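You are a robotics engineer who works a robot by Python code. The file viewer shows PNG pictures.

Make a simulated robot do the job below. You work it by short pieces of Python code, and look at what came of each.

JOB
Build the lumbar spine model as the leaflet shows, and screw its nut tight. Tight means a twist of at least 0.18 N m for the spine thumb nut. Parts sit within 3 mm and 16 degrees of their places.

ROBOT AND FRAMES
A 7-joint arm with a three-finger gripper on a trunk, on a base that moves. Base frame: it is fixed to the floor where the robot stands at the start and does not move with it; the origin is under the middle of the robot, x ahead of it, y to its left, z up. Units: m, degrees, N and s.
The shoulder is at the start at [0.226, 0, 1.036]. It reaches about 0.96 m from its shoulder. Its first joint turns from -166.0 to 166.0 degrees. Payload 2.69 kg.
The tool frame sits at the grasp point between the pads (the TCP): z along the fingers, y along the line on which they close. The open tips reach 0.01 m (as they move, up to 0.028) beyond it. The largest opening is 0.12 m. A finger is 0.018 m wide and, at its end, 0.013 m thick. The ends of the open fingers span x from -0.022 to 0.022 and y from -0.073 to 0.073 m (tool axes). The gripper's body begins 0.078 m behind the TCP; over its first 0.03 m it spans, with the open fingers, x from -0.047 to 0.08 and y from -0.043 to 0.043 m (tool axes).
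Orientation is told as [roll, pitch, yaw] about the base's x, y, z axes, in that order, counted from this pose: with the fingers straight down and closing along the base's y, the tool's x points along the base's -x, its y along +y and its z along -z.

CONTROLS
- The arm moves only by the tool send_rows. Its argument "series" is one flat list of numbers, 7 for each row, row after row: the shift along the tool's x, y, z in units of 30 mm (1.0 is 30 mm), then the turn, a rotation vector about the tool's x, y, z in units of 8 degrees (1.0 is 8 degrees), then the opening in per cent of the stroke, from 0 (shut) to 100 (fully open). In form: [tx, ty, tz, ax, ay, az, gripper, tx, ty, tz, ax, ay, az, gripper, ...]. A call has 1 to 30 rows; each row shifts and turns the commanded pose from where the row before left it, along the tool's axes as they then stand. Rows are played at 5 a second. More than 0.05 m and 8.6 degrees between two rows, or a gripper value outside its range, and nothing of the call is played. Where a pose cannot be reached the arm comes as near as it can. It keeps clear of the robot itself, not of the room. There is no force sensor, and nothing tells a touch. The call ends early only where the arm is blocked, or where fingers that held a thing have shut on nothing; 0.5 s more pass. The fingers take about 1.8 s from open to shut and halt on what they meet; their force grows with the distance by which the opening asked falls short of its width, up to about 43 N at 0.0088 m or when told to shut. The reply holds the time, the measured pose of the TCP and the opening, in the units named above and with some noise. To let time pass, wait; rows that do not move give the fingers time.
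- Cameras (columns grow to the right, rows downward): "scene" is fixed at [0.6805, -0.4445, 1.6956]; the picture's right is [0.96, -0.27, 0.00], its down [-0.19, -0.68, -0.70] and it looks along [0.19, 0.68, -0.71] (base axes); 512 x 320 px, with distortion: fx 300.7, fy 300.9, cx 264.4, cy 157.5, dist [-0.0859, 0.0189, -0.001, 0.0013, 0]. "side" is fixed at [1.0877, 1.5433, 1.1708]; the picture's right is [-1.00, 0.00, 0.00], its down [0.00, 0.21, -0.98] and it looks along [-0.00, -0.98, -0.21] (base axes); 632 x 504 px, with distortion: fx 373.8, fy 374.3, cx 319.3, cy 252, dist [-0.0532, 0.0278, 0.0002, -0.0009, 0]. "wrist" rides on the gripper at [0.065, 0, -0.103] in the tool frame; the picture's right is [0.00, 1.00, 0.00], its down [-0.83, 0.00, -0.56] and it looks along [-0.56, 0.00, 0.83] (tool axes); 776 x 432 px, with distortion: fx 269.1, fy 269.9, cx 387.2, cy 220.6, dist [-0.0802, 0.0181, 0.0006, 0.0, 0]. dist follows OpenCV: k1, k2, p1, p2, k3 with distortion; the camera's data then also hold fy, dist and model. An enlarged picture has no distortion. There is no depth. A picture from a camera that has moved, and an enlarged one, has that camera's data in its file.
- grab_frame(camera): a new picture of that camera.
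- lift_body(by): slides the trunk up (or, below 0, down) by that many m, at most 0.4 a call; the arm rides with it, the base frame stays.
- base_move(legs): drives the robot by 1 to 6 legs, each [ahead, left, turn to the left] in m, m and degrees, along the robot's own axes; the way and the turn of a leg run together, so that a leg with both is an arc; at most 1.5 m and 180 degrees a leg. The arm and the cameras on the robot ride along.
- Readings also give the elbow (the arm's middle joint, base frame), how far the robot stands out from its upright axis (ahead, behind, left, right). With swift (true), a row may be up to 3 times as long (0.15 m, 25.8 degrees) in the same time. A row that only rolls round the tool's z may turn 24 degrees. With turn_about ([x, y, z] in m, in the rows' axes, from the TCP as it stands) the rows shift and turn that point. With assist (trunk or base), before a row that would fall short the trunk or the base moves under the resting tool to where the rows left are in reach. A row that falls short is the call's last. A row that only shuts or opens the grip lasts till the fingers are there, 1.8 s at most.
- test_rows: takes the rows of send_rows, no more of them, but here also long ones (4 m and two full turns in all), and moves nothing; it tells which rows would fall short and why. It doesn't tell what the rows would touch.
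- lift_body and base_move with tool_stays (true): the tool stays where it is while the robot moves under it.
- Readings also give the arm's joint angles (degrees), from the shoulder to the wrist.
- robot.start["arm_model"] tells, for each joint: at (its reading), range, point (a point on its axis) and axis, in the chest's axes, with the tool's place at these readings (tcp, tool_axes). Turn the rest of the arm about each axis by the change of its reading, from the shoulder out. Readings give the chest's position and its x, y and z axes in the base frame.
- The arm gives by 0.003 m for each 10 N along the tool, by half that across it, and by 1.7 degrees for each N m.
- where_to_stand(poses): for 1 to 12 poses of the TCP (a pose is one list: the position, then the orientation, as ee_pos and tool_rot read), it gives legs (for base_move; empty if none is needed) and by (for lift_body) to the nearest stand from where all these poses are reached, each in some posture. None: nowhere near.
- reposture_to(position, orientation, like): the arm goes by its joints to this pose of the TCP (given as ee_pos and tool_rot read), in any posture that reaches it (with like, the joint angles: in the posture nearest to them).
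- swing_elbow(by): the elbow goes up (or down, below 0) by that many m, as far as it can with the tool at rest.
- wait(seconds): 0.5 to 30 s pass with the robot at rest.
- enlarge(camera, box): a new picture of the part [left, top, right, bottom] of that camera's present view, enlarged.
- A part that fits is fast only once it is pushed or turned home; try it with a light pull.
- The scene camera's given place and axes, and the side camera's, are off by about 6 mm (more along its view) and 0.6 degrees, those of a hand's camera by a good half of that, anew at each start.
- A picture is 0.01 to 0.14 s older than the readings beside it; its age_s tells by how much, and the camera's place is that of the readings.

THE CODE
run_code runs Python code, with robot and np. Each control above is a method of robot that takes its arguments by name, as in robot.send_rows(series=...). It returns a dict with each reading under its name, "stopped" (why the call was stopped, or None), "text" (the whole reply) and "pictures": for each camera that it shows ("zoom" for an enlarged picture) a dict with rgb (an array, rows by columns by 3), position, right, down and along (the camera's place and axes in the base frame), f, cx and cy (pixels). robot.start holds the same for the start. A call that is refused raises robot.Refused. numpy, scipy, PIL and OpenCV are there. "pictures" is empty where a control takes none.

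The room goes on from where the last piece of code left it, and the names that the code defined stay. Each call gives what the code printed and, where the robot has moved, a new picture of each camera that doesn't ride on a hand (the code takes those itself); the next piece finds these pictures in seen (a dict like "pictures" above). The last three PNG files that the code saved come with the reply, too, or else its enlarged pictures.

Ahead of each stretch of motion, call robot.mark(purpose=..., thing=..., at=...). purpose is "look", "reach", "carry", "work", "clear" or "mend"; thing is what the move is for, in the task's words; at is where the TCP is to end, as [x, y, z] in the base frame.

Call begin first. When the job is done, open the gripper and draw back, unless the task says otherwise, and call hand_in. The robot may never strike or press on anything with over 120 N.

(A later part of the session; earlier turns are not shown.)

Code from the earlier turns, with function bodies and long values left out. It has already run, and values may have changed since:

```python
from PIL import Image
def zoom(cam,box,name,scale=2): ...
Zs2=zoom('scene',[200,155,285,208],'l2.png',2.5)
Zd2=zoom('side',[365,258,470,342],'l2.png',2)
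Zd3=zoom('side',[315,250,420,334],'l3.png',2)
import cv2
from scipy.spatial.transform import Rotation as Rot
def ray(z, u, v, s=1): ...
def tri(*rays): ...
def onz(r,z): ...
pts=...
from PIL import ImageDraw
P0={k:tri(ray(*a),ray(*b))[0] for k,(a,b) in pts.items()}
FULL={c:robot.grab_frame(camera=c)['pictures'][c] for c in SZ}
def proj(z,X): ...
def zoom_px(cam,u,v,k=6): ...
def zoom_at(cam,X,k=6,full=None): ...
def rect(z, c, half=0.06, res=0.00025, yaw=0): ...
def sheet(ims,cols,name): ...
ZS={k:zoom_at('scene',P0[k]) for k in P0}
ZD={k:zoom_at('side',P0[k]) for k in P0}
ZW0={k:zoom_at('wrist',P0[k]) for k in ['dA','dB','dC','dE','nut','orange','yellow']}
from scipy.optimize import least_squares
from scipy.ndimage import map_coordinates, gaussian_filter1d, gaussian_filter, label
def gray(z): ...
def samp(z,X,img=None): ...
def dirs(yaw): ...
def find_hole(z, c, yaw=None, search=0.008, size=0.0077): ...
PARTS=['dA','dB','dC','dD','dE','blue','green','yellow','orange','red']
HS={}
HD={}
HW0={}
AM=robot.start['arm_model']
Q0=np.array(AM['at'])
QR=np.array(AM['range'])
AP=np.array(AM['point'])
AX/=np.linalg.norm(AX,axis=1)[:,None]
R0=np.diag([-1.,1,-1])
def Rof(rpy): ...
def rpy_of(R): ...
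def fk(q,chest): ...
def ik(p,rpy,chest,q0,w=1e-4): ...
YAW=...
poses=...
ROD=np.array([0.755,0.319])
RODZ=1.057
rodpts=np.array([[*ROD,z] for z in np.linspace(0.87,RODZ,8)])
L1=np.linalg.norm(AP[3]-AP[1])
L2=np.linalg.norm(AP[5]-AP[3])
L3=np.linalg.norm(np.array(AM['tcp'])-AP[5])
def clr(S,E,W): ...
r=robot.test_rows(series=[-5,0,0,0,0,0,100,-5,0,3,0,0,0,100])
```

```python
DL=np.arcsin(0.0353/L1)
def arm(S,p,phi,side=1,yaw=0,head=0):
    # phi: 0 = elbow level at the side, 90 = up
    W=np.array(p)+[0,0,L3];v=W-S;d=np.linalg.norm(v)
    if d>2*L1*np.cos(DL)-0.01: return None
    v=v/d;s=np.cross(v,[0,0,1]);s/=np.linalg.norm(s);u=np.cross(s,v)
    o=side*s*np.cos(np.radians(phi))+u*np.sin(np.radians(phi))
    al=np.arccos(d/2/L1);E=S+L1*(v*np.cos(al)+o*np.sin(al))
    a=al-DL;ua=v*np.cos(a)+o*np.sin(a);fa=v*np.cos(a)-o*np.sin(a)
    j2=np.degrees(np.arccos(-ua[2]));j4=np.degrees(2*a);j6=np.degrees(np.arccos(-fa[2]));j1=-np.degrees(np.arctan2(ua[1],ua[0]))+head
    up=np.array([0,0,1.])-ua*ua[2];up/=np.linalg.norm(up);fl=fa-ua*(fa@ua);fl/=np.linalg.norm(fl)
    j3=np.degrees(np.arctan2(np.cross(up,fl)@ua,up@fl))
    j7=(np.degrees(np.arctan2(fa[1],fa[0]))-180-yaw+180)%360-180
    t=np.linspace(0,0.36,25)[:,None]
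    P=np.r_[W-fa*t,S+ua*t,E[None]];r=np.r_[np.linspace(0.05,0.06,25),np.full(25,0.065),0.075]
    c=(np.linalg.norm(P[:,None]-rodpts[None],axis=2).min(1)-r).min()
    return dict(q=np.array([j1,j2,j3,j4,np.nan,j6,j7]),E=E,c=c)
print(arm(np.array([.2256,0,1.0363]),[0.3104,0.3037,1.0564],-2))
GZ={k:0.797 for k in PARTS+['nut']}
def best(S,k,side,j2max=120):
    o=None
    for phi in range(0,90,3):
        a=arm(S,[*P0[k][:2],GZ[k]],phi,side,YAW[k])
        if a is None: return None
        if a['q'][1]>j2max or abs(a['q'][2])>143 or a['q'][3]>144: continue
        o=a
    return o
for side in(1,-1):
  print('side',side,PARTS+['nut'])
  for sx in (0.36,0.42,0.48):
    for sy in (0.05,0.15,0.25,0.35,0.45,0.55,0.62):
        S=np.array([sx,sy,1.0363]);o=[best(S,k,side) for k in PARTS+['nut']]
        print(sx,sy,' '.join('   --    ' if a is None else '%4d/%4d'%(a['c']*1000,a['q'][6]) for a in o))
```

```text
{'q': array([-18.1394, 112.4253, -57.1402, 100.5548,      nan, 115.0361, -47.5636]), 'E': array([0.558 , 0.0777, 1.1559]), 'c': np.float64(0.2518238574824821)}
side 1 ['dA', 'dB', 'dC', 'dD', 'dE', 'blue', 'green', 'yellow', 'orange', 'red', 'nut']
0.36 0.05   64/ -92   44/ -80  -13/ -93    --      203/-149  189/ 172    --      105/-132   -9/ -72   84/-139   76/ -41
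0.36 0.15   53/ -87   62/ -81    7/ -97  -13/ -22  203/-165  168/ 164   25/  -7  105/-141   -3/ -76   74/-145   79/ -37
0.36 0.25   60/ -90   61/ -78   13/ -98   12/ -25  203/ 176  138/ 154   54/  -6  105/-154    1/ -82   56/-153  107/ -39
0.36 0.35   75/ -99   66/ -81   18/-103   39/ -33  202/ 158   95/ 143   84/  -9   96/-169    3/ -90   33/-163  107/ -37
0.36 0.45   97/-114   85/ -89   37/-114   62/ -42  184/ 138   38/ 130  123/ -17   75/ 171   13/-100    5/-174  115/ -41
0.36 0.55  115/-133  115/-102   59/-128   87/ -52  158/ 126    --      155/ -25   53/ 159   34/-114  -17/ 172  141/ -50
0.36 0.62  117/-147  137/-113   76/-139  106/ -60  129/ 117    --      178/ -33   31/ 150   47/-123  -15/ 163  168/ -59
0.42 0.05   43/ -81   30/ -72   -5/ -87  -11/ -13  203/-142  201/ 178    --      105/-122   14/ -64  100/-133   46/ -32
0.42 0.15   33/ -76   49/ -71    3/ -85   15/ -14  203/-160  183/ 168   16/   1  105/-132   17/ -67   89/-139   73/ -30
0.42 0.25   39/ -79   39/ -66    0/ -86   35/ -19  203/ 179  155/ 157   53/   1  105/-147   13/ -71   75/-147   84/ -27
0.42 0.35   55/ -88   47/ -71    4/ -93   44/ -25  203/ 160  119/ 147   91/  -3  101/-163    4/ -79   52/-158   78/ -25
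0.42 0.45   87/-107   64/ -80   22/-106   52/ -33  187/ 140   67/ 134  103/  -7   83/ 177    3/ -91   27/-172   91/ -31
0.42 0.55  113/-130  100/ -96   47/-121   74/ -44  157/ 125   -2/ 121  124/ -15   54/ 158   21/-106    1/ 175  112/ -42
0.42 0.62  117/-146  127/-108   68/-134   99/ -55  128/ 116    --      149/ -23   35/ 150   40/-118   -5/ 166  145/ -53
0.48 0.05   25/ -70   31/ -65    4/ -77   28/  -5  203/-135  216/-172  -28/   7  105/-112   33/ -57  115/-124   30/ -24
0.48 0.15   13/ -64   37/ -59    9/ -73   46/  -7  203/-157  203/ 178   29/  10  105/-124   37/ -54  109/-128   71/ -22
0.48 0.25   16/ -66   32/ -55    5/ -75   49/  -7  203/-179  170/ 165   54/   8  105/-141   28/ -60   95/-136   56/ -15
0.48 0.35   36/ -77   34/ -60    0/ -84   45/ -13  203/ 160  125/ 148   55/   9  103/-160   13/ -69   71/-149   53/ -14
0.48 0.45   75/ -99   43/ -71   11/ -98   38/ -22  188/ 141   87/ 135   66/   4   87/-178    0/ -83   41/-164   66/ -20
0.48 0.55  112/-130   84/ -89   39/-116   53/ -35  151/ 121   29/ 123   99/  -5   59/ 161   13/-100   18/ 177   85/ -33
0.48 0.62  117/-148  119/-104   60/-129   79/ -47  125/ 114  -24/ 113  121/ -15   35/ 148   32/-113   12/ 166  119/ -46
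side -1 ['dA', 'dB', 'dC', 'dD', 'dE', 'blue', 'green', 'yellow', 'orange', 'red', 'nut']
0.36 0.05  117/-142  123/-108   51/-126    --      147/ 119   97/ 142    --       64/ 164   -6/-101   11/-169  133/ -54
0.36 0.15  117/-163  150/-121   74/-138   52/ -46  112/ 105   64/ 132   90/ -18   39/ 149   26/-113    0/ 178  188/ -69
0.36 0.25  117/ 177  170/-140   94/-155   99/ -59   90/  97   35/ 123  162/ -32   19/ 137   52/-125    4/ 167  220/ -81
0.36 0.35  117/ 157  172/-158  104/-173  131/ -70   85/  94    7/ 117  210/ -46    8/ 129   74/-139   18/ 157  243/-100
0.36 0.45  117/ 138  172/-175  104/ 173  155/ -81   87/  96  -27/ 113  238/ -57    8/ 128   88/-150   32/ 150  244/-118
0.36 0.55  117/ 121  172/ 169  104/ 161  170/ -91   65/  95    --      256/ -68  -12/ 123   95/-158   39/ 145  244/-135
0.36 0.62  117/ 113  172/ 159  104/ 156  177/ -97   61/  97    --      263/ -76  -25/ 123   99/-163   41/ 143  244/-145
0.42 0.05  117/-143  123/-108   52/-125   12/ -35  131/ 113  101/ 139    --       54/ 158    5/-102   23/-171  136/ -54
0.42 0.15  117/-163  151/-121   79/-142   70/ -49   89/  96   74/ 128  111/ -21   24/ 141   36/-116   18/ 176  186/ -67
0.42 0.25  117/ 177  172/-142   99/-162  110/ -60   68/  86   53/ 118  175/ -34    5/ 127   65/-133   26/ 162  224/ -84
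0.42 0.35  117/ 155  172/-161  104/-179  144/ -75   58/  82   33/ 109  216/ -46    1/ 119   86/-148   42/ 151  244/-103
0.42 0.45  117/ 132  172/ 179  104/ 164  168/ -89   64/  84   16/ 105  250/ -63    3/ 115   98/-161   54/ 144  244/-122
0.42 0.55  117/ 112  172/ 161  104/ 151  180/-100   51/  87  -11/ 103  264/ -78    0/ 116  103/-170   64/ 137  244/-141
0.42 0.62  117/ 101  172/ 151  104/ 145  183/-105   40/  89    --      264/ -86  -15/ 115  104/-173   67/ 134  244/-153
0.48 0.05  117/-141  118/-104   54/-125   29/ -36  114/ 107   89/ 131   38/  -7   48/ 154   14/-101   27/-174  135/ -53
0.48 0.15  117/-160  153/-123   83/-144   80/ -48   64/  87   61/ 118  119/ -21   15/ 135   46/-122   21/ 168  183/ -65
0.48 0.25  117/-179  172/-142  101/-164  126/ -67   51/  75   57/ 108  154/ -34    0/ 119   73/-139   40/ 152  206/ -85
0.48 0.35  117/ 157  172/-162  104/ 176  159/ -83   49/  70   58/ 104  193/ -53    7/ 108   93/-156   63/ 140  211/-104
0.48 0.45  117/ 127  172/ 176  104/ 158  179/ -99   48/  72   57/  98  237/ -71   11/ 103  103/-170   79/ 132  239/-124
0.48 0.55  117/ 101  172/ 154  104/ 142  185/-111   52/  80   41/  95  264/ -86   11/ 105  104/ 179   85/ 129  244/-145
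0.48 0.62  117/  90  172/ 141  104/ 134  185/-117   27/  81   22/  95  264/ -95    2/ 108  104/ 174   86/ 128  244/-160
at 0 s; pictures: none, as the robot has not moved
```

```python
DL=-abs(DL)
print(arm(np.array([.2256,0,1.0363]),[0.3104,0.3037,1.0564],-2))
for side in(1,-1):
  print('side',side,PARTS+['nut'])
  for sx in (0.33,0.38,0.43,0.48):
    for sy in (0.05,0.15,0.2,0.25,0.35,0.45,0.55):
        S=np.array([sx,sy,1.0363]);o=[best(S,k,side,122) for k in PARTS+['nut']]
        print(sx,sy,' '.join('   --    ' if a is None else '%4d/%4d'%(a['c']*1000,a['q'][6]) for a in o))
# table edge
def uray(z,u,v):
    K=np.array([[z['f'],0,z['cx']],[0,z['fy'],z['cy']],[0,0,1]])
    x,y=cv2.undistortPoints(np.array([[[u,v]]],float),K,np.array(z['dist']))[0,0]
    d=z['along']+x*z['right']+y*z['down'];return z['position'],d/np.linalg.norm(d)
print(onz(uray(FULL['scene'],177,141),0.765),onz(uray(FULL['scene'],242,281),0.765))
print('stool/bed',onz(uray(FULL['scene'],122,113),0),onz(uray(FULL['scene'],5,157),0),onz(uray(FULL['scene'],0,105),0.55))
for u,v in [(508,400),(541,440),(596,436),(558,400)]: print('foot',onz(uray(FULL['side'],u,v),0.02))
```

```text
{'q': array([ -8.3634, 106.0688, -53.9057, 122.9554,      nan, 108.9316, -37.4278]), 'E': array([0.558 , 0.0777, 1.1559]), 'c': np.float64(0.2460430022817197)}
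side 1 ['dA', 'dB', 'dC', 'dD', 'dE', 'blue', 'green', 'yellow', 'orange', 'red', 'nut']
0.33 0.05   47/ -82   52/ -78    0/ -91    --      203/-140  198/ 176    --      105/-123    4/ -69   93/-136    --    
0.33 0.15   42/ -79   56/ -73    8/ -89    4/ -20  203/-154  179/ 167    --      105/-132   14/ -72   84/-142   93/ -35
0.33 0.2   41/ -79   49/ -70    4/ -87   18/ -20  203/-162  168/ 162   45/  -4  105/-138   15/ -73   78/-146  105/ -34
0.33 0.25   46/ -82   48/ -69    9/ -89   34/ -23  203/-171  153/ 157   61/  -3  105/-144   14/ -74   71/-150   90/ -29
0.33 0.35   59/ -90   55/ -73   13/ -95   51/ -28  203/ 171  117/ 147  101/  -7  103/-159    9/ -80   52/-159   89/ -28
0.33 0.45   83/-104   66/ -80   20/-104   60/ -35  199/ 152    --      119/ -10   91/-175    9/ -90   28/-170   98/ -32
0.33 0.55  105/-121   94/ -92   44/-118   78/ -45  174/ 133    --      135/ -16   66/ 165   17/-102   -1/ 178  125/ -42
0.38 0.05   32/ -73   48/ -71    6/ -82    0/ -13  203/-134  208/-178    --      105/-114   25/ -63  106/-130   55/ -31
0.38 0.15   25/ -70   41/ -62    9/ -78   37/ -13  203/-150  197/ 174   23/   2  105/-125   30/ -60  103/-132   91/ -28
0.38 0.2   29/ -71   41/ -61    8/ -78   47/ -14  203/-159  187/ 169   42/   4  105/-131   28/ -61   99/-134   79/ -22
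0.38 0.25   34/ -73   39/ -60    5/ -79   51/ -14  203/-168  172/ 162   68/   2  105/-138   26/ -64   92/-139   81/ -20
0.38 0.35   47/ -82   41/ -64    8/ -87   48/ -17  203/ 173  139/ 151   84/   3  105/-153   15/ -71   72/-149   77/ -19
0.38 0.45   75/ -99   57/ -73   11/ -97   46/ -24  201/ 154   92/ 139   91/   0   96/-169    7/ -82   46/-163   80/ -24
0.38 0.55  103/-119   85/ -87   35/-112   58/ -35  175/ 133    --      102/  -6   74/ 170    9/ -95   22/-179  104/ -34
0.43 0.05   18/ -64   44/ -62   14/ -71   40/  -4  203/-128  221/-167    --      105/-106   44/ -52  123/-118   51/ -23
0.43 0.15   17/ -61   40/ -53   18/ -69   62/  -4  203/-146  213/-174   39/   9  105/-118   46/ -50  117/-122   80/ -17
0.43 0.2   13/ -61   40/ -51   17/ -69   64/  -2  203/-156  205/ 179   62/  10  105/-125   44/ -52  114/-125   77/ -12
0.43 0.25   17/ -63   37/ -51   12/ -70   63/  -2  203/-167  193/ 172   67/  13  105/-133   39/ -54  106/-130   80/ -10
0.43 0.35    --       42/ -56    7/ -79   56/  -7  203/ 174  161/ 158   75/  13  105/-149   25/ -63   87/-141   73/ -10
0.43 0.45    --       41/ -66    9/ -91   50/ -16  201/ 155  114/ 141   83/   9   99/-166   11/ -76   60/-156   79/ -16
0.43 0.55    --       70/ -81   27/-107   53/ -28  179/ 135   53/ 128   90/   1   79/ 174    6/ -90   33/-173   83/ -27
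0.48 0.05   14/ -56   41/ -52   27/ -62   69/   1    --      225/-157   -1/  13  105/ -99   60/ -41  133/-107   60/ -18
0.48 0.15   15/ -52   47/ -44   31/ -59   84/   6    --      221/-167   63/  16  105/-111   61/ -40  128/-112   72/  -6
0.48 0.2   10/ -51   53/ -43   28/ -59   86/   6  203/-155  215/-173   74/  20  105/-119   58/ -43  123/-117   80/  -3
0.48 0.25   12/ -53   51/ -42   26/ -62   84/   6  203/-166  199/-179   70/  23  105/-128   52/ -46  117/-122   72/  -1
0.48 0.35    --       42/ -46   12/ -70   71/   0  203/ 173  166/ 164   61/  24  105/-147   36/ -56   98/-135   66/  -1
0.48 0.45    --       39/ -58    3/ -85   56/  -9  201/ 155  133/ 147   79/  17  100/-164   16/ -70   70/-149   75/  -7
0.48 0.55    --        --       19/-103   49/ -22  180/ 135   78/ 129   80/   8   81/ 176    3/ -86   41/-167   78/ -20
side -1 ['dA', 'dB', 'dC', 'dD', 'dE', 'blue', 'green', 'yellow', 'orange', 'red', 'nut']
0.33 0.05  117/-158  138/-115   64/-132    --      123/ 109   90/ 137    --       46/ 152   13/-107   11/-174    --    
0.33 0.15  117/-176  165/-133   89/-149   75/ -51   91/  96   72/ 129    --       26/ 139   44/-119   16/ 174  207/ -75
0.33 0.2  117/ 173  172/-143   98/-160  100/ -58   78/  91   61/ 125  146/ -30   19/ 134   58/-127   21/ 168  223/ -82
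0.33 0.25  117/ 164  172/-152  103/-167  117/ -63   76/  88   50/ 121  186/ -38   13/ 128   70/-135   27/ 163  239/ -95
0.33 0.35  117/ 145  172/-169  104/ 176  146/ -76   69/  84   22/ 114  226/ -50    9/ 122   87/-149   39/ 154  244/-113
0.33 0.45  117/ 128  172/ 173  104/ 162  167/ -88   71/  86    --      252/ -65    6/ 118   97/-160   47/ 147  244/-130
0.33 0.55  117/ 112  172/ 159  104/ 152  178/ -98   75/  93    --      264/ -78    4/ 121  102/-168   52/ 142  244/-145
0.38 0.05  117/-158  140/-115   70/-135   33/ -39  113/ 104  100/ 134    --       38/ 147   24/-108   27/-177  165/ -61
0.38 0.15  117/-177  168/-136   94/-154   92/ -53   80/  89   75/ 121  126/ -26   18/ 133   56/-127   27/ 166  210/ -75
0.38 0.2  117/ 173  172/-146  101/-164  113/ -60   68/  84   69/ 117  173/ -34   12/ 126   69/-136   33/ 159  231/ -88
0.38 0.25  117/ 164  172/-155  104/-173  132/ -69   60/  79   70/ 114  198/ -40    8/ 121   79/-143   42/ 153  241/ -97
0.38 0.35  117/ 144  172/-173  104/ 171  162/ -85   57/  75   57/ 108  240/ -57    6/ 112   95/-157   60/ 143  244/-116
0.38 0.45  117/ 123  172/ 169  104/ 155  178/ -99   61/  77   35/ 103  261/ -74    9/ 107  102/-169   71/ 137  244/-133
0.38 0.55  117/ 105  172/ 153  104/ 144  185/-109   71/  86    --      264/ -88    9/ 110  104/-178   73/ 135  244/-150
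0.43 0.05  117/-158  143/-116   75/-138   56/ -43   96/  98   81/ 124    --       30/ 143   34/-113   23/ 174  169/ -62
0.43 0.15  117/-175  169/-138   96/-157  107/ -57   61/  82   64/ 111  144/ -27   10/ 127   64/-132   35/ 159  216/ -78
0.43 0.2  117/ 174  172/-147  102/-166  130/ -68   52/  75   66/ 106  184/ -34    6/ 120   76/-140   44/ 151  233/ -89
0.43 0.25  117/ 165  172/-156  104/-176  147/ -76   59/  71   74/ 103  213/ -45    7/ 113   86/-149   56/ 145  242/ -98
0.43 0.35    --      172/-174  104/ 166  172/ -92   53/  66   79/  98  246/ -63   13/ 103   99/-163   77/ 134  244/-118
0.43 0.45    --      172/ 165  104/ 150  183/-105   58/  68   74/  97  264/ -79   20/  98  104/-176   90/ 127  244/-135
0.43 0.55    --      172/ 147  104/ 137  185/-117   58/  75   49/  95  264/ -94   20/  99  104/ 173   94/ 125  244/-155
0.48 0.05  117/-155  146/-118   77/-140   70/ -42    --       69/ 116   62/ -13   28/ 140   40/-117   22/ 169  167/ -59
0.48 0.15  117/-172  169/-138   97/-159  119/ -62    --       73/ 104  158/ -28    4/ 121   69/-136   41/ 152  219/ -80
0.48 0.2  117/ 177  172/-146  103/-168  138/ -71   55/  67   79/  98  178/ -39    4/ 113   80/-144   56/ 145  224/ -90
0.48 0.25  117/ 167  172/-156  104/-177  155/ -80   57/  62   84/  93  190/ -49    9/ 106   91/-153   69/ 138  217/ -99
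0.48 0.35    --      172/-175  104/ 163  177/ -97   67/  57   93/  88  209/ -68   27/  95  102/-169   91/ 126  211/-117
0.48 0.45    --      172/ 163  104/ 144  185/-112   64/  58  103/  86  239/ -84   34/  89  104/ 176  106/ 117  239/-137
0.48 0.55    --        --      104/ 129  185/-124   60/  66   88/  88  264/-100   34/  90  104/ 164  111/ 114  244/-158
[0.5714 0.6566 0.765 ] [ 0.7161 -0.0623  0.765 ]
stool/bed [-0.0046  2.1157  0.    ] [-0.9741  1.7748  0.    ] [-0.6578  1.6522  0.55  ]
foot [ 0.1054 -0.1487  0.02  ]
foot [0.1051 0.1476 0.02  ]
foot [-0.1576  0.1265  0.02  ]
foot [-0.1558 -0.1426  0.02  ]
at 0 s; pictures: none, as the robot has not moved
```

```python
# ---------- bundle adjustment of the cameras
for k in PARTS:
    HD[k]=find_hole(ZD[k],HD[k] if not isinstance(HD[k],dict) else HD[k]['c'],HS[k]['yaw'],0.004)
def nrm(z,X):
    X=np.array(X)-z['position'];return np.array([X@z['right'],X@z['down']])/(X@z['along'])
def camR(z):
    M=np.stack([z['right'],z['down'],z['along']],1);U,_,V=np.linalg.svd(M);return U@V
OBS=[]
def addobs(cam,z,k,X,sig,view=None): OBS.append(dict(cam=cam,p=np.array(z['position']),R=camR(z),k=k,n=nrm(z,X),sig=sig,view=view))
for k in PARTS:
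    addobs('scene',ZS[k],k,HS[k]['c'],1.5e-4);addobs('side',ZD[k],k,HD[k]['c'],1.5e-4)
for k in ['tip','shoulder','rodbase','nut']:
    for cam,a in zip(('scene','side'),pts[k]):
        p,d=ray(*a);addobs(cam,a[0],k,p+d,4e-4)
for k in HW0: addobs('wrist',ZW0[k],k,HW0[k]['c'],3e-4,'v0')
def bundle(verbose=True):
    keys=sorted({o['k'] for o in OBS});views=sorted({o['view'] for o in OBS if o['view']});cams=['scene','side','wrist']
    def unpack(x):
        return {c:x[6*i:6*i+6] for i,c in enumerate(cams)},{k:P0[k]+x[18+3*i:21+3*i] for i,k in enumerate(keys)},{v:x[18+3*len(keys)+6*i:][:6] for i,v in enumerate(views)}
    def f(x):
        C,P,V=unpack(x);r=[]
        RC={c:Rot.from_rotvec(C[c][3:]).as_matrix() for c in cams};RV={v:Rot.from_rotvec(V[v][3:]).as_matrix() for v in views}
        for o in OBS:
            p=o['p']+o['R']@C[o['cam']][:3];R=o['R']@RC[o['cam']]
            if o['view']: p=p+V[o['view']][:3];R=RV[o['view']]@R
            X=R.T@(P[o['k']]-p);r+=list((X[:2]/X[2]-o['n'])/o['sig'])
        for c in cams:
            s=0.55 if c=='wrist' else 1
            r+=list(C[c][:3]/(s*np.array([.004,.004,.007])))+list(C[c][3:]/(s*np.radians(.4)))
        for v in views: r+=list(V[v][:3]/0.0002)+list(V[v][3:]/np.radians(0.05))
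        for g in (PARTS[:5],PARTS[5:]):
            zs=np.array([P[k][2] for k in g]);r+=list((zs-zs.mean())/(0.00005 if g[0]=='dA' else 0.0005))
        r+=list((P['tip']-P['rodbase'])[:2]/0.0002)+list((P['tip']-P['shoulder'])[:2]/0.0001)
        return np.array(r)
    s=least_squares(f,np.zeros(18+3*len(keys)+6*len(views)),x_scale=1e-3,loss='soft_l1',f_scale=2)
    C,P,V=unpack(s.x);sd=np.sqrt(np.diag(np.linalg.inv(s.jac.T@s.jac)))
    if verbose:
        e=s.fun[:2*len(OBS)].reshape(-1,2);print('rms',np.sqrt((e**2).mean()),[(o['cam'],o['view'],o['k'],ee.round(1)) for o,ee in zip(OBS,e) if abs(ee).max()>3])
        for i,c in enumerate(cams): print(c,C[c][:3]*1000,np.degrees(C[c][3:]),'sd',sd[6*i:6*i+3]*1000)
        for i,k in enumerate(keys): print(k,P[k],(sd[18+3*i:21+3*i]*1000).round(1))
        for v in views: print(v,V[v][:3]*1000,np.degrees(V[v][3:]))
    return C,P,V
CAL,P,VW=bundle()
def fix(z,cam):
    R=camR(z);o=dict(z);o['position']=np.array(z['position'])+R@CAL[cam][:3];R=R@Rot.from_rotvec(CAL[cam][3:]).as_matrix()
    o['right'],o['down'],o['along']=R.T;return o
S0=np.array([.2256,0,1.0363])
print([round(arm(S0,[*P['dA'][:2],0.797],ph)['c'],3) for ph in range(-40,80,15)])
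S1=np.array([.48,0.18,1.0363])
for k in PARTS+['nut']: print(k,[(int(a['c']*1000),int(a['q'][1])) for a in [arm(S1,[*P[k][:2],0.797],ph,1,YAW[k]) for ph in range(-20,60,10)]])
```

```text
rms 0.2954733322694484 []
scene [-4.8934  0.0464  0.1894] [ 0.2146  0.1081 -0.1717] sd [3.458  2.7473 4.2457]
side [-1.1913  0.7939 -3.717 ] [-0.1339 -0.1506  0.1596] sd [3.4614 2.6221 5.2766]
wrist [-0.7608  0.8231  0.9988] [-0.1696  0.0861 -0.0698] sd [2.0251 2.0222 2.9037]
blue [0.9797 0.1625 0.7927] [2.9 2.7 2.6]
dA [0.676  0.4722 0.7766] [2.2 2.5 2.6]
dB [0.7608 0.5496 0.7766] [2.3 2.8 2.6]
dC [0.8164 0.4704 0.7766] [2.4 2.7 2.6]
dD [0.9245 0.4939 0.7766] [2.5 2.8 2.6]
dE [0.7486 0.072  0.7766] [2.5 2.6 2.6]
green [0.9035 0.6067 0.7926] [2.5 3.  2.6]
nut [0.7701 0.621  0.7818] [2.3 2.9 2.6]
orange [0.8832 0.4168 0.7926] [2.5 2.7 2.6]
red [0.9432 0.2958 0.7926] [2.7 2.6 2.6]
rodbase [0.7575 0.3262 0.8617] [2.3 2.5 2.6]
shoulder [0.7576 0.3263 1.0357] [2.3 2.5 2.4]
tip [0.7576 0.3263 1.054 ] [2.3 2.5 2.4]
yellow [0.8305 0.1885 0.7925] [2.5 2.5 2.6]
v0 [ 0.0071 -0.0062  0.0015] [ 0.0017 -0.0082  0.0054]
[np.float64(0.071), np.float64(0.062), np.float64(0.058), np.float64(0.057), np.float64(0.06), np.float64(0.068), np.float64(0.08), np.float64(0.093)]
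dA [(-43, 71), (-38, 80), (-36, 89), (-37, 98), (-20, 108), (3, 117), (28, 125), (51, 134)]
dB [(15, 73), (20, 81), (22, 89), (21, 97), (26, 106), (39, 114), (56, 121), (75, 128)]
dC [(25, 72), (28, 81), (29, 89), (28, 98), (27, 106), (30, 114), (36, 122), (43, 130)]
dD [(81, 75), (86, 82), (88, 89), (86, 96), (84, 104), (84, 111), (85, 117), (88, 123)]
dE [(197, 70), (197, 80), (197, 89), (197, 99), (197, 108), (197, 118), (197, 127), (197, 136)]
blue [(220, 74), (221, 81), (221, 89), (221, 97), (221, 105), (218, 112), (215, 120), (210, 126)]
green [(17, 77), (26, 83), (29, 89), (27, 96), (28, 102), (34, 108), (46, 113), (60, 118)]
yellow [(100, 71), (100, 80), (100, 89), (100, 98), (100, 108), (100, 117), (100, 125), (100, 134)]
orange [(64, 73), (67, 81), (67, 89), (67, 97), (64, 106), (62, 113), (61, 121), (61, 128)]
red [(130, 73), (131, 81), (132, 89), (132, 97), (130, 105), (128, 113), (124, 121), (120, 128)]
nut [(4, 74), (16, 82), (19, 89), (17, 97), (25, 104), (42, 111), (66, 118), (91, 124)]
at 0 s; pictures: none, as the robot has not moved
```

```python
ROD=P['tip'][:2].copy();rodpts=np.array([[*ROD,z] for z in np.linspace(0.87,RODZ,8)])
CMD=dict(p=np.array(robot.start['ee_pos'],float),rpy=np.zeros(3),g=0.12)
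LOG=[]
def plan(wps,v=0.035,w=7.0,blend=0.05,ramp=2.5,n=None):
    # wps: list of (pos, yaw or rpy or None, opening or None)
    K=[np.r_[CMD['p'],CMD['rpy'],CMD['g']]]
    for p,y,g in wps:
        rpy=K[-1][3:6] if y is None else (np.r_[K[-1][3:5],y] if np.isscalar(y) else np.array(y,float))
        K.append(np.r_[K[-1][:3] if p is None else p,rpy,K[-1][6] if g is None else g])
    K=np.array(K);D=[K[0]]
    for i in range(1,len(K)-1):
        la=np.linalg.norm(K[i,:3]-K[i-1,:3]);lb=np.linalg.norm(K[i+1,:3]-K[i,:3]);bl=blend[i-1] if isinstance(blend,list) else blend
        A=K[i]+(K[i-1]-K[i])*min(0.5,bl/max(la,1e-9));B=K[i]+(K[i+1]-K[i])*min(0.5,bl/max(lb,1e-9))
        for t in np.linspace(0,1,15): D.append((1-t)**2*A+2*t*(1-t)*K[i]+t*t*B)
    D=np.array(D+[K[-1]]);d=np.diff(D,axis=0)
    cost=np.maximum.reduce([np.linalg.norm(d[:,:3],axis=1)/v,np.linalg.norm(d[:,3:6],axis=1)/w,abs(d[:,6])/0.013])+1e-9
    s=np.r_[0,np.cumsum(cost)]
    N=1
    while True:
        i=np.arange(N);sp=np.minimum(1,np.minimum((i+1)/(ramp+.5),(N-i)/(ramp+1)))
        if (sp.sum()>=s[-1] if n is None else N>=n): break
        N+=1
    u=np.cumsum(sp)/sp.sum()*s[-1]
    return np.stack([np.interp(u,s,D[:,j]) for j in range(7)],1)
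def torows(T):
    p=CMD['p'];R=Rof(CMD['rpy']);out=[]
    for t in T:
        R2=Rof(t[3:6]);out+=list(R.T@(t[:3]-p)/0.03)+list(np.degrees(Rot.from_matrix(R.T@R2).as_rotvec())/8)+[min(100,max(0,t[6]/0.12*100))]
        p=t[:3];R=R2
    return [float(x) for x in out]
def report(r):
    global LAST
    LAST=r;LOG.append((dict(CMD),{k:v for k,v in r.items() if k!='pictures'}))
    print('t',r['time_s'],'stop',r['stopped'],'pos',r['ee_pos'],'err mm',((np.array(r['ee_pos'])-CMD['p'])*1000).round(1),'rot',r['tool_rot'],'cmd',CMD['rpy'].round(1),'open',r['opening'],'\n  q',r['joint angles'],'elbow',r['elbow'],'chest',r['chest position'])
    if r['stopped']: print(r['text'])
def play(T):
    assert len(T)<=30,len(T)
    r=robot.send_rows(series=torows(T))
    CMD.update(p=T[-1,:3].copy(),rpy=T[-1,3:6].copy(),g=T[-1,6]);report(r);return r
def go(wps,test=True,**kw):
    T=plan(wps,**kw)
    if test:
        t=robot.test_rows(series=torows(T))['text']
        assert t.startswith('every row'),t
    return play(T)
def grip(g): return play(np.r_[CMD['p'],CMD['rpy'],g][None])
def mark(purpose,thing,at): robot.mark(purpose=purpose,thing=thing,at=[float(x) for x in at])
def wfull():
    FULL['wrist']=robot.grab_frame(camera='wrist')['pictures']['wrist'];return FULL['wrist']
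h=np.r_[P['dA'][:2],0.845]
mark('reach','first disc',[*h[:2],0.797])
r=go([([h[0]-0.02,h[1],0.93],-9.1,0.055),(h,None,None)],blend=0.08)
print(r['text'],r['pictures'].keys())
Image.fromarray(wfull()['rgb']).save('w.png')
a=zoom_at('side',h-[0,0,0.03]);b=zoom_at('scene',h-[0,0,0.03]);sheet([a['rgb'],b['rgb']],2,'l1.png')
```

```text
t 3.9 stop None pos [0.6761, 0.4719, 0.8443] err mm [ 0.1 -0.3 -0.7] rot [0.2, 0.1, -9.3] cmd [ 0.   0.  -9.1] open 0.055 
  q [-15.2, 94.3, -89.7, 62.2, -86.2, 92.1, -93.2] elbow [0.561, 0.1294, 1.0634] chest [0.1256, 0.0, 1.0359]
time_s: 3.9
ee_pos: [0.6761, 0.4719, 0.8443]
tool_rot: [0.2, 0.1, -9.3]
opening: 0.055
joint angles: [-15.2, 94.3, -89.7, 62.2, -86.2, 92.1, -93.2]
elbow: [0.561, 0.1294, 1.0634]
joints allow a turn about the tool's z of: [260.0, -70.0]
trunk travel left (down, up): [-0.613, 0.0]
robot x, y, heading: [-0.0055, -0.0018, 0.2]
stands out: [0.725, 0.306, 0.522, 0.306]
chest position: [0.1256, 0.0, 1.0359]
chest axes: [[1.0, 0.0, 0.0], [0.0, 1.0, 0.0], [0.0, 0.0, 1.0]] dict_keys([])
at 4 s; pictures: scene, side, w.png, l1.png
```

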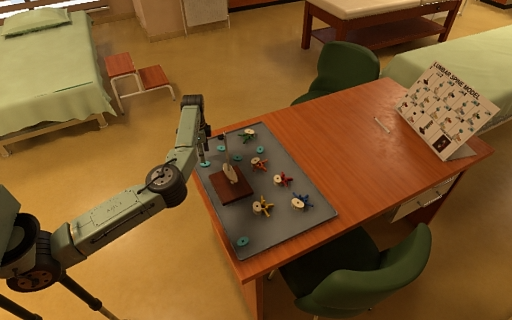

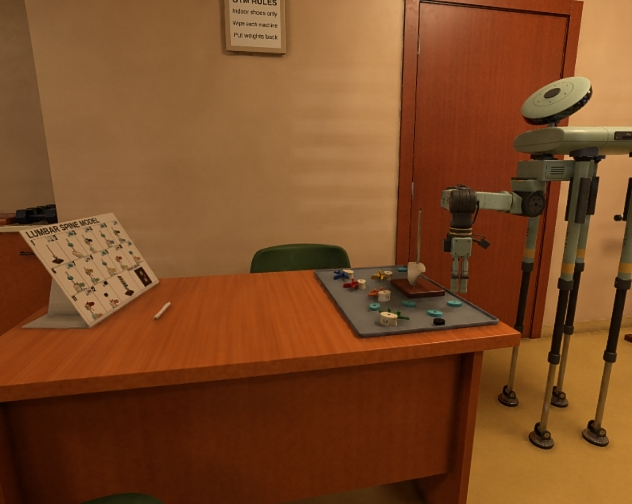

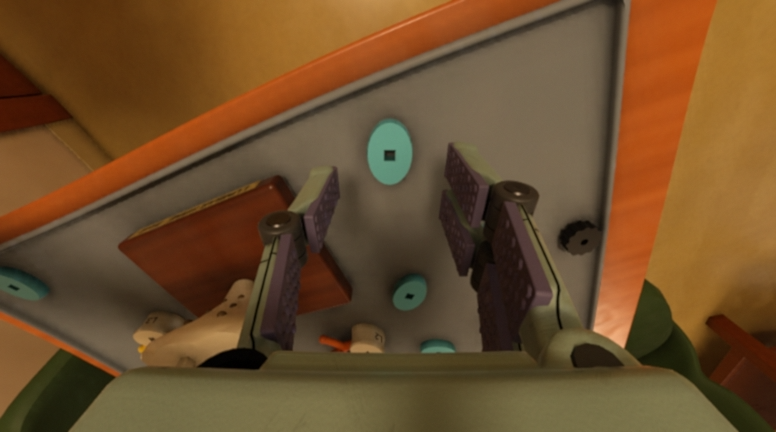

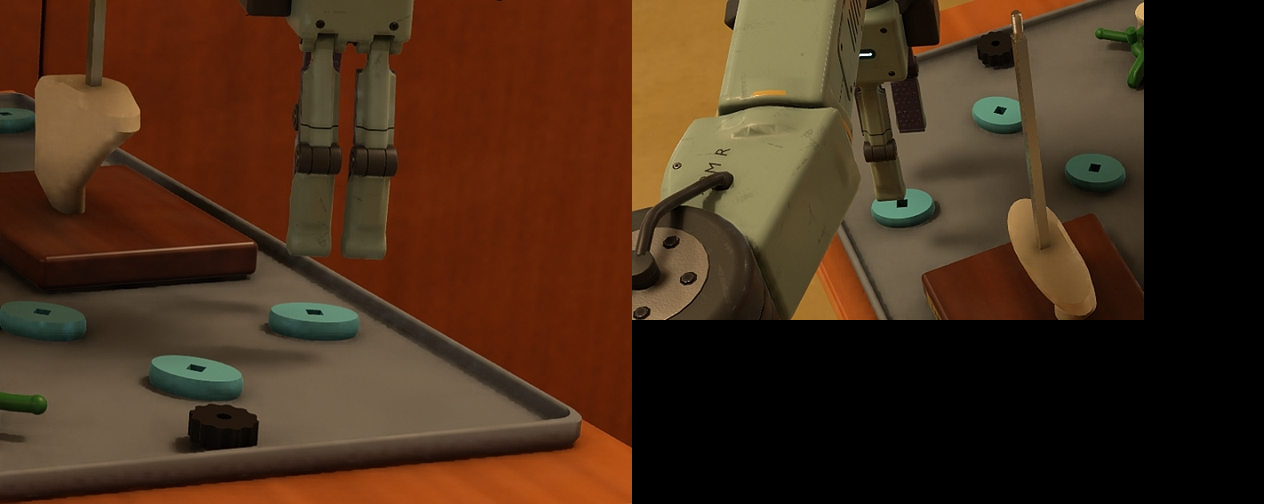

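```python
GONE=set()
def wview(name,keys,k=6,show=True):
    f=wfull();ims=[]
    for key in keys:
        z=zoom_at('wrist',P[key],k,full=fix(f,'wrist'));zf=fix(z,'wrist')
        hh=find_hole(zf,P[key],YAW[key],0.004)
        print(key,((hh['c']-P[key])*1000).round(2),round(hh['yaw'],2),hh['s'].round(2),round(hh['score'],2),round(hh['rms'],3))
        if hh['score']>0.88 and hh['rms']<0.1:
            d=np.linalg.norm(P[key]-z['position'])
            OBS.append(dict(cam='wrist',p=np.array(z['position']),R=camR(z),k=key,n=nrm(zf,hh['c']),sig=4e-4*(1+np.sum(nrm(zf,hh['c'])**2)),view=name))
        ims.append(rect(zf,hh['c'],0.03,0.00015))
    if show: sheet(ims,3,'wv.png')
wview('v1',['dA','dC','dE'])
for z,r in ((ZW0['dA'],robot.start),(FULL['wrist'],LAST)):
    R=Rof(r['tool_rot']);print(R.T@(z['position']-np.array(r['ee_pos'])),R.T@z['right'],R.T@z['along'])
R=Rof(CMD['rpy']);print('vs cmd',R.T@(z['position']-CMD['p']),R.T@z['right'],R.T@z['along'])
CAL,P,VW=bundle()
def draw(z,lines,s=2,col=(255,255,0)):
    im=Image.fromarray(z['rgb']).resize((z['rgb'].shape[1]*s,z['rgb'].shape[0]*s),Image.BICUBIC);d=ImageDraw.Draw(im)
    for L in lines:
        uv=(proj(z,np.array(L))+0.5)*s-0.5
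        if len(uv)==1: u,v=uv[0];d.line([u-6,v,u+6,v],fill=col);d.line([u,v-6,u,v+6],fill=col)
        else: d.line([tuple(x) for x in uv],fill=col)
    return im
def T2B(X,p=None,rpy=None): return np.array(X)@Rof(CMD['rpy'] if rpy is None else rpy).T+(CMD['p'] if p is None else p)
def box(x0,x1,y0,y1,z): return [[x0,y0,z],[x1,y0,z],[x1,y1,z],[x0,y1,z],[x0,y0,z]]
def ell(c,a,b,yaw):
    e1,e2=dirs(yaw);t=np.linspace(0,2*np.pi,60)[:,None];return c+a*np.cos(t)*e1+b*np.sin(t)*e2
g=0.0275
L=[T2B(box(.004,.022,g,g+.013,.027)),T2B(box(-.022,-.004,g,g+.013,.027)),T2B(box(-.009,.009,-g,-g-.013,.027)),ell(P['dA'],.0212,.0148,-9.1),ell(P['dA']-[0,0,.01],.0212,.0148,-9.1)]
draw(fix(a,'side'),L,4).crop((900,800,1800,1500)).save('l1.png')
draw(fix(FULL['wrist'],'wrist'),L,4).crop((1050,400,2150,1200)).save('l2.png')
```

```text
dA [-0.78  0.43  0.  ] -9.42 [7.65 7.63] 0.97 0.011
dC [-0.95 -0.06  0.  ] -27.71 [7.61 7.62] 0.97 0.012
dE [-1.23 -0.98  0.  ] 17.58 [7.62 7.51] 0.97 0.019
[ 0.0649  0.     -0.1035] [ 0.0056  1.     -0.0004] [-0.5567  0.0034  0.8307]
[ 0.0657 -0.0005 -0.1042] [0.0042 1.     0.0032] [-0.5565 -0.0004  0.8308]
vs cmd [ 0.0654 -0.0009 -0.1036] [ 0.0007  1.     -0.0003] [-0.5551  0.0006  0.8318]
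rms 0.30667824020266854 []
scene [-6.6101  0.1227  2.6091] [ 0.2424  0.1294 -0.135 ] sd [2.7314 2.4806 2.4268]
side [-0.6134  1.0167 -2.1939] [-0.1285 -0.1102  0.164 ] sd [2.8496 2.3664 3.1833]
wrist [-0.5818  1.2974  0.8547] [-0.1095  0.1805 -0.0794] sd [1.9063 1.9308 2.5699]
blue [0.9783 0.1637 0.7929] [2.1 1.8 2.4]
dA [0.6754 0.4731 0.7769] [2.  1.9 2.4]
dB [0.7602 0.5503 0.7769] [2.  2.  2.4]
dC [0.8155 0.4711 0.7769] [2.  1.9 2.4]
dD [0.9234 0.4946 0.7769] [2.  2.  2.4]
dE [0.7476 0.0734 0.7769] [2.1 1.7 2.4]
green [0.9026 0.6072 0.7929] [2.  2.1 2.4]
nut [0.7695 0.6217 0.7822] [2.1 2.1 2.5]
orange [0.8822 0.4177 0.7929] [2.  1.9 2.4]
red [0.942  0.2968 0.7929] [2.1 1.9 2.4]
rodbase [0.7567 0.3272 0.8618] [2.  1.9 2.4]
shoulder [0.7567 0.3272 1.0356] [2.  1.9 2.4]
tip [0.7567 0.3272 1.0538] [2.  1.9 2.4]
yellow [0.8294 0.1897 0.7928] [2.1 1.8 2.4]
v0 [-0.0035 -0.0091  0.0036] [-0.0052 -0.0039 -0.0168]
v1 [0.0139 0.0021 0.0002] [ 0.0098 -0.0032  0.0255]
at 4 s; pictures: wv.png, l1.png, l2.png
```

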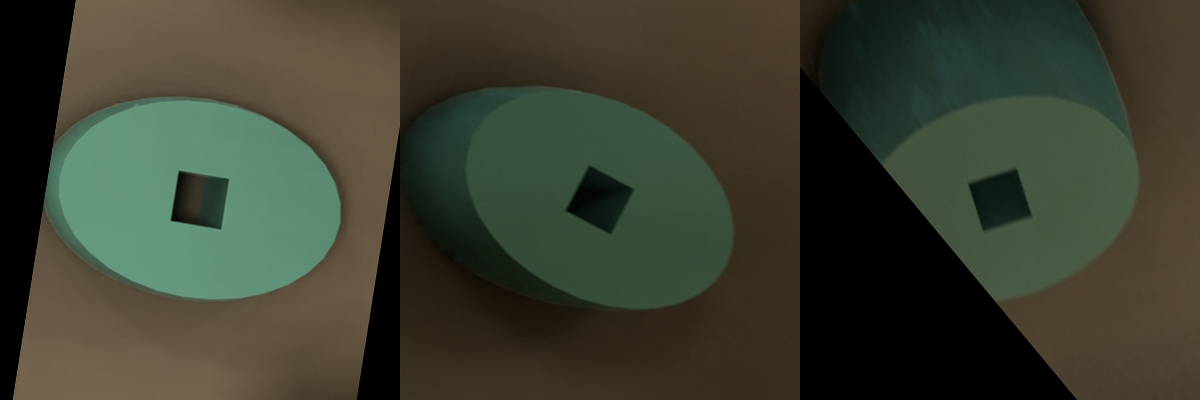

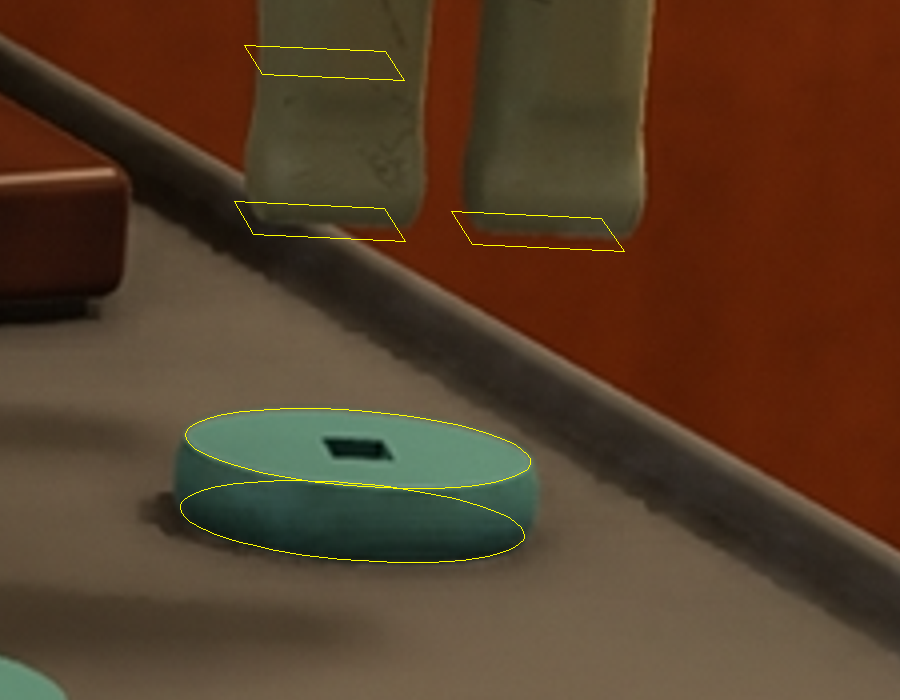

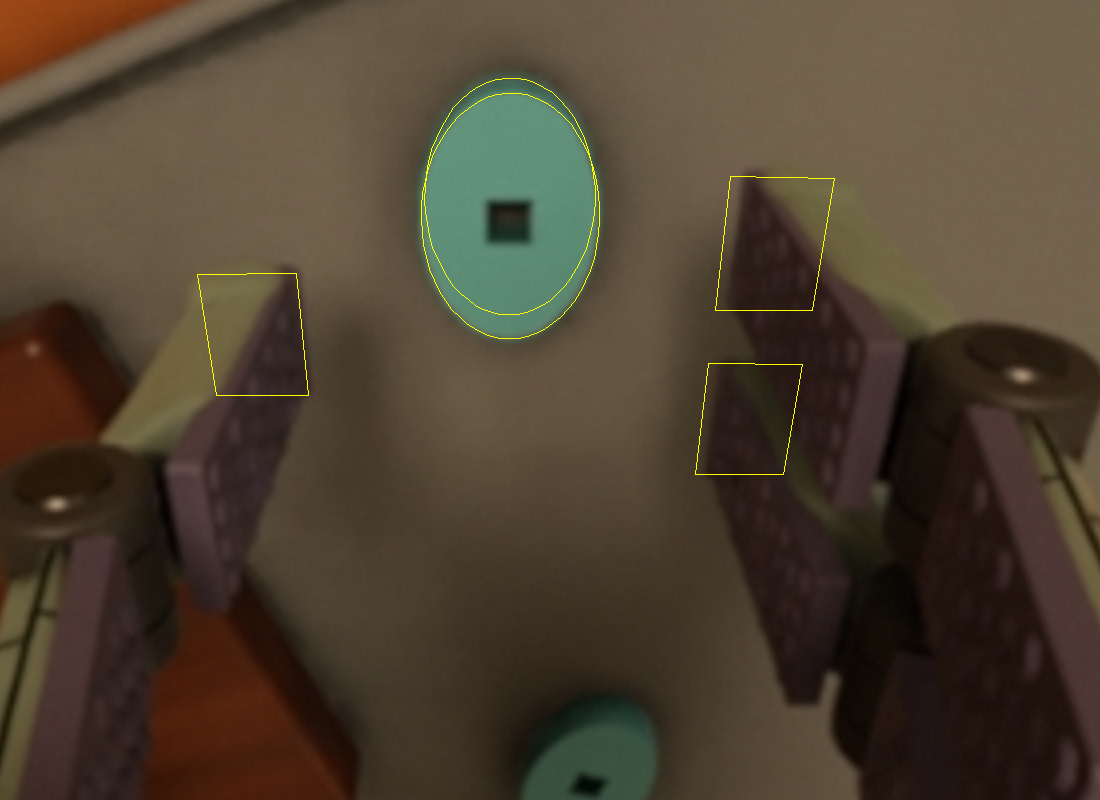

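```python
FL=zoom_px('wrist',320,208,4);FR=zoom_px('wrist',465,208,3)
Image.fromarray(FL['rgb']).crop((238,0,538,432)).resize((900,1296),Image.BICUBIC).point(lambda v:min(255,v*1.8)).save('l1.png')
Image.fromarray(FR['rgb']).crop((238,0,538,432)).resize((900,1296),Image.BICUBIC).point(lambda v:min(255,v*1.8)).save('l2.png')
draw(fix(b,'scene'),L,5).crop((900,300,1800,1200)).save('l3.png')
```

```text
at 4 s; pictures: l1.png, l2.png, l3.png
```

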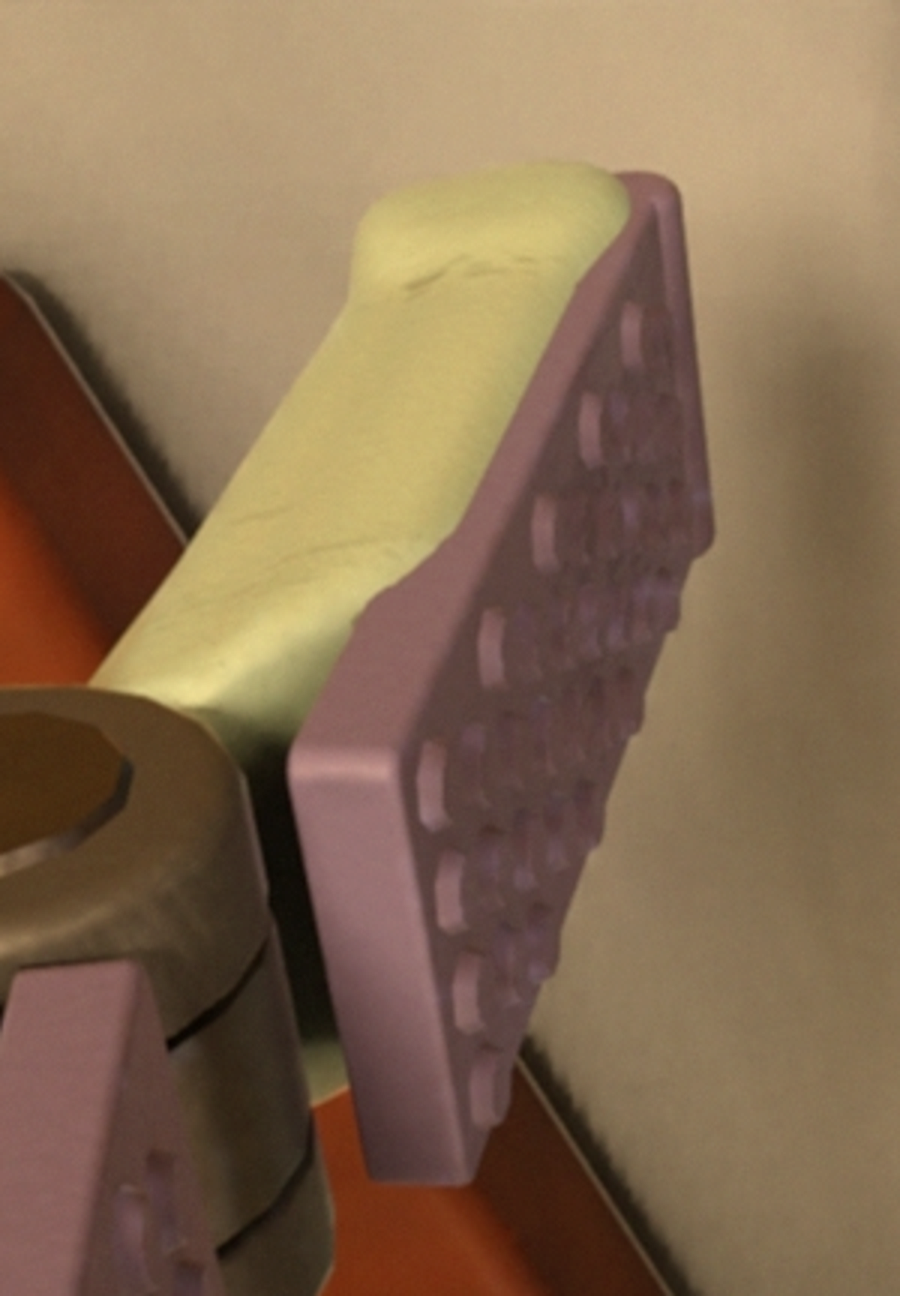

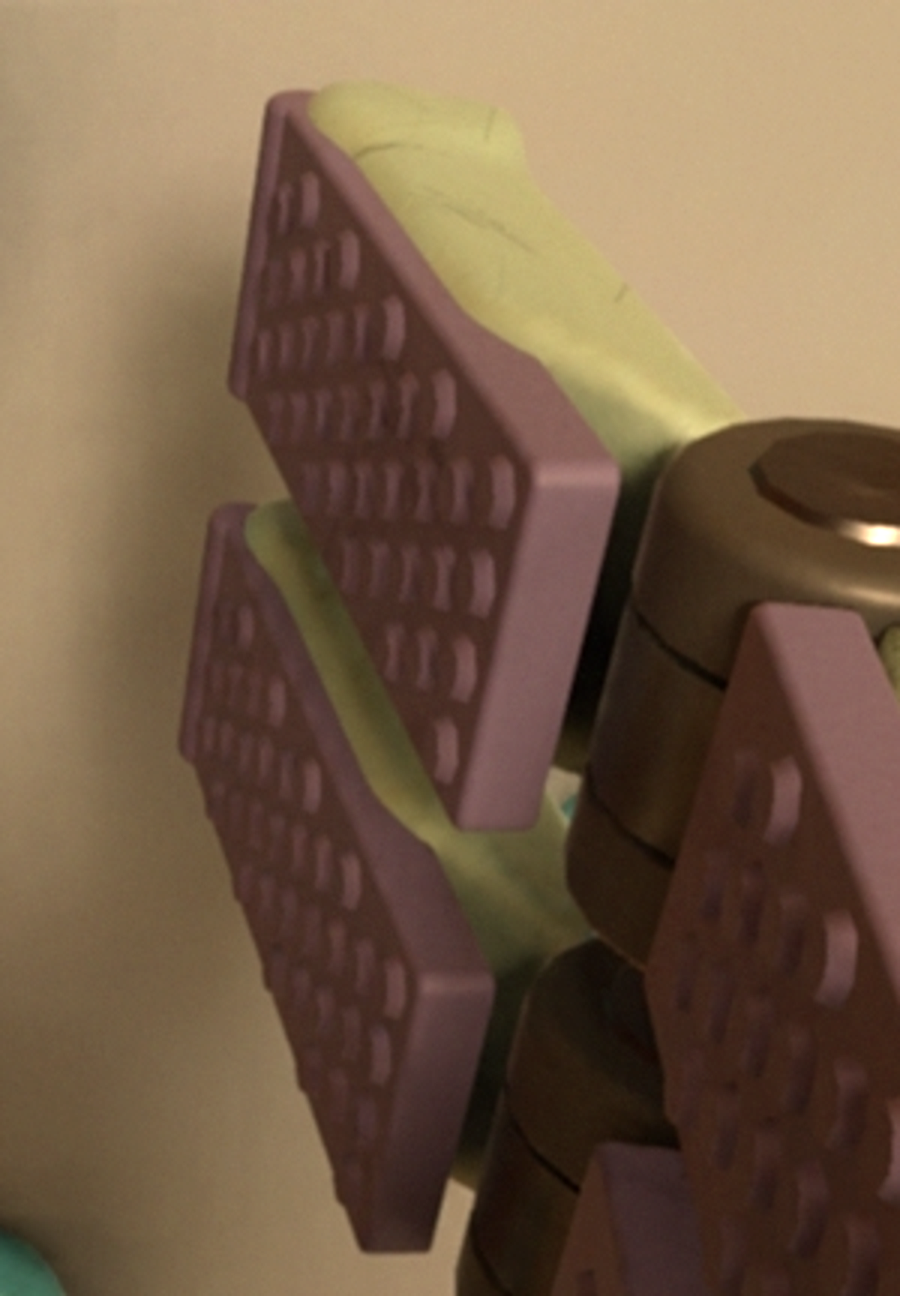

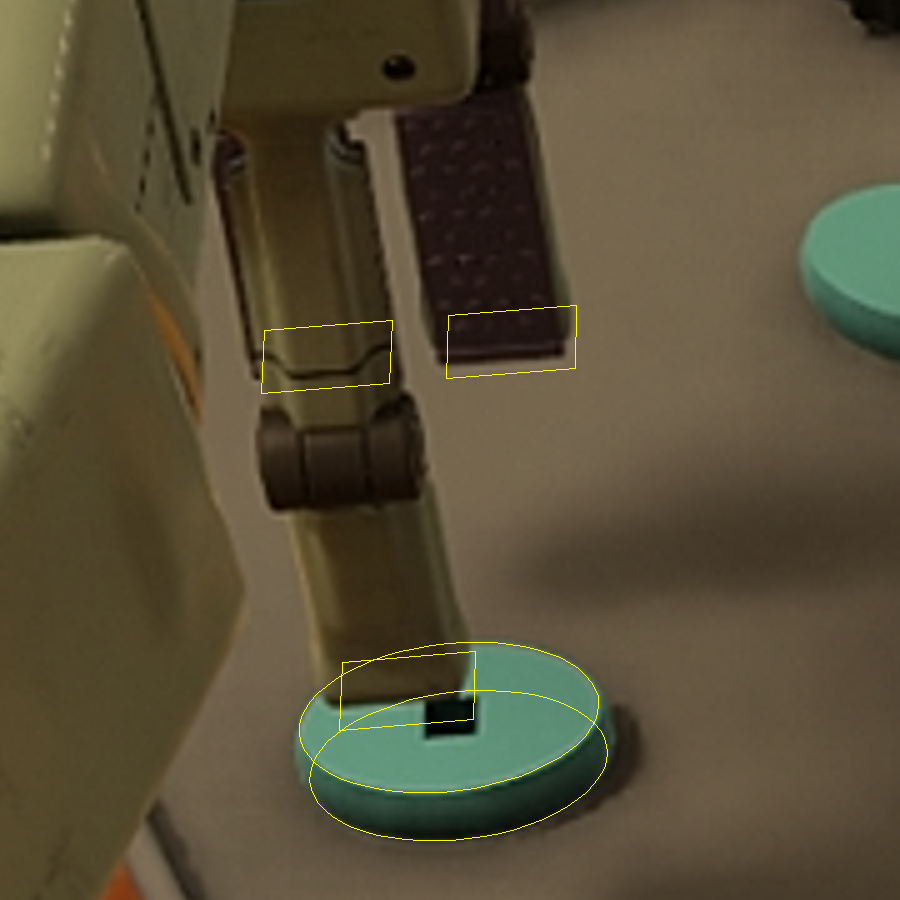

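```python
def n_of(z,u,v,s=1,ox=0,oy=0): return np.array([((u+.5)/s-.5+ox-z['cx'])/z['f'],((v+.5)/s-.5+oy-z['cy'])/z['f']])
ob=[n_of(FL,*p,3,238) for p in [(680,172),(717,537),(400,764),(473,1188)]]+[n_of(FR,*p,3,238) for p in [(268,89),(227,386),(531,474),(461,833),(211,502),(177,745),(417,982),(363,1254)]]
th=np.arctan2(0.556,0.8312)
RN=np.array([[0,1,0],[-np.cos(th),0,-np.sin(th)],[-np.sin(th),0,np.cos(th)]]).T
def model(x):
    cx,cy,w,zt,zr,dl=x[:6]*1e-3;R=RN@Rot.from_rotvec(np.radians(x[6:9])).as_matrix();o=[]
    for c,s in((0,-1),(.013,1),(-.013,1)):
        for X in([c+w,s*.0275,zt],[c-w,s*.0275,zt],[c+w,s*(.0275+dl),zr],[c-w,s*(.0275+dl),zr]):
            Y=R.T@(np.array(X)-[cx,cy,-0.1035]);o.append(Y[:2]/Y[2])
    return np.r_[((np.array(o)-ob)/8e-4).ravel(),x[6:9]/0.3]
s=least_squares(model,[65,0,8,27,-13,0.6,0,0,0]);print(s.x,s.fun.round(1),np.sqrt(np.diag(np.linalg.inv(s.jac.T@s.jac))))
zf=fix(FULL['wrist'],'wrist');R=Rof(CMD['rpy'])
print('disc rel. camera in tool axes',R.T@(P['dA']-zf['position']),' -> in tool',R.T@(P['dA']-zf['position'])+[s.x[0]/1e3,s.x[1]/1e3,-0.1035])
print(np.degrees(Rot.from_matrix(RN.T@R.T@camR(zf)).as_rotvec()))
```

```text
[ 63.5374  -2.4424   8.8595  24.3498 -21.6678   1.8353  -0.7101   0.2003  -0.2726] [ 0.4  2.1  0.7 -1.5 -1.  -0.1  0.7  0.8 -0.3  1.   0.1 -1.6  2.6 -2.  -3.8  0.8 -0.3  2.   0.4 -1.1  2.2 -0.5 -1.8  0.4 -2.4  0.7 -0.9] [0.2806 0.1831 0.0382 0.2892 0.1546 0.0683 0.1318 0.0847 0.0495]
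disc rel. camera in tool axes [-0.0631  0.0023  0.1717]  -> in tool [ 0.0004 -0.0001  0.0682]
[-0.0469  0.2154 -0.0979]
at 4 s; pictures: none, as the robot has not moved
```

```python
go([([0.676,0.4722,0.796],-9.3,0.045)],v=0.02)
grip(0.026)
def look(X,name='l1.png',k=6):
    a=zoom_at('side',X,k);b=zoom_at('scene',X,k);sheet([a['rgb'],cv2.resize(b['rgb'],None,fx=1.5,fy=1.5,interpolation=cv2.INTER_CUBIC)],2,name);return a,b
a,b=look(P['dA'])
f=wfull();Image.fromarray(f['rgb']).save('w.png')
z=zoom_at('wrist',P['dA'],4,full=fix(f,'wrist'));Image.fromarray(z['rgb']).save('l2.png')
print(find_hole(fix(z,'wrist'),P['dA'],-9,0.004))
R=Rof(CMD['rpy']);print('vs cmd',R.T@(z['position']-CMD['p']),R.T@z['right'],R.T@z['along'])
ZG=z
```

```text
t 5.3 stop None pos [0.6755, 0.4733, 0.7944] err mm [-0.5  1.1 -1.6] rot [0.2, 0.1, -9.3] cmd [ 0.   0.  -9.3] open 0.0448 
  q [-15.3, 90.7, -92.0, 62.3, -88.4, 88.4, -93.1] elbow [0.5602, 0.1285, 1.0382] chest [0.1256, 0.0, 1.0359]
t 6.1 stop None pos [0.6752, 0.4715, 0.7954] err mm [-0.8 -0.7 -0.6] rot [0.2, 0.1, -9.3] cmd [ 0.   0.  -9.3] open 0.0275 
  q [-15.1, 90.7, -92.0, 62.6, -88.3, 88.4, -93.0] elbow [0.565, 0.1268, 1.0384] chest [0.1256, 0.0, 1.0359]
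{'c': array([0.6749, 0.4724, 0.7769]), 'yaw': np.float64(-9.205848716176803), 's': array([7.487 , 7.3015]), 'score': 0.9216161370277405, 'rms': 0.036786051928215845}
vs cmd [ 0.0644 -0.0009 -0.1012] [ 0.0038  1.     -0.0023] [-0.5544  0.004   0.8322]
at 6 s; pictures: scene, side, l1.png, w.png, l2.png
```

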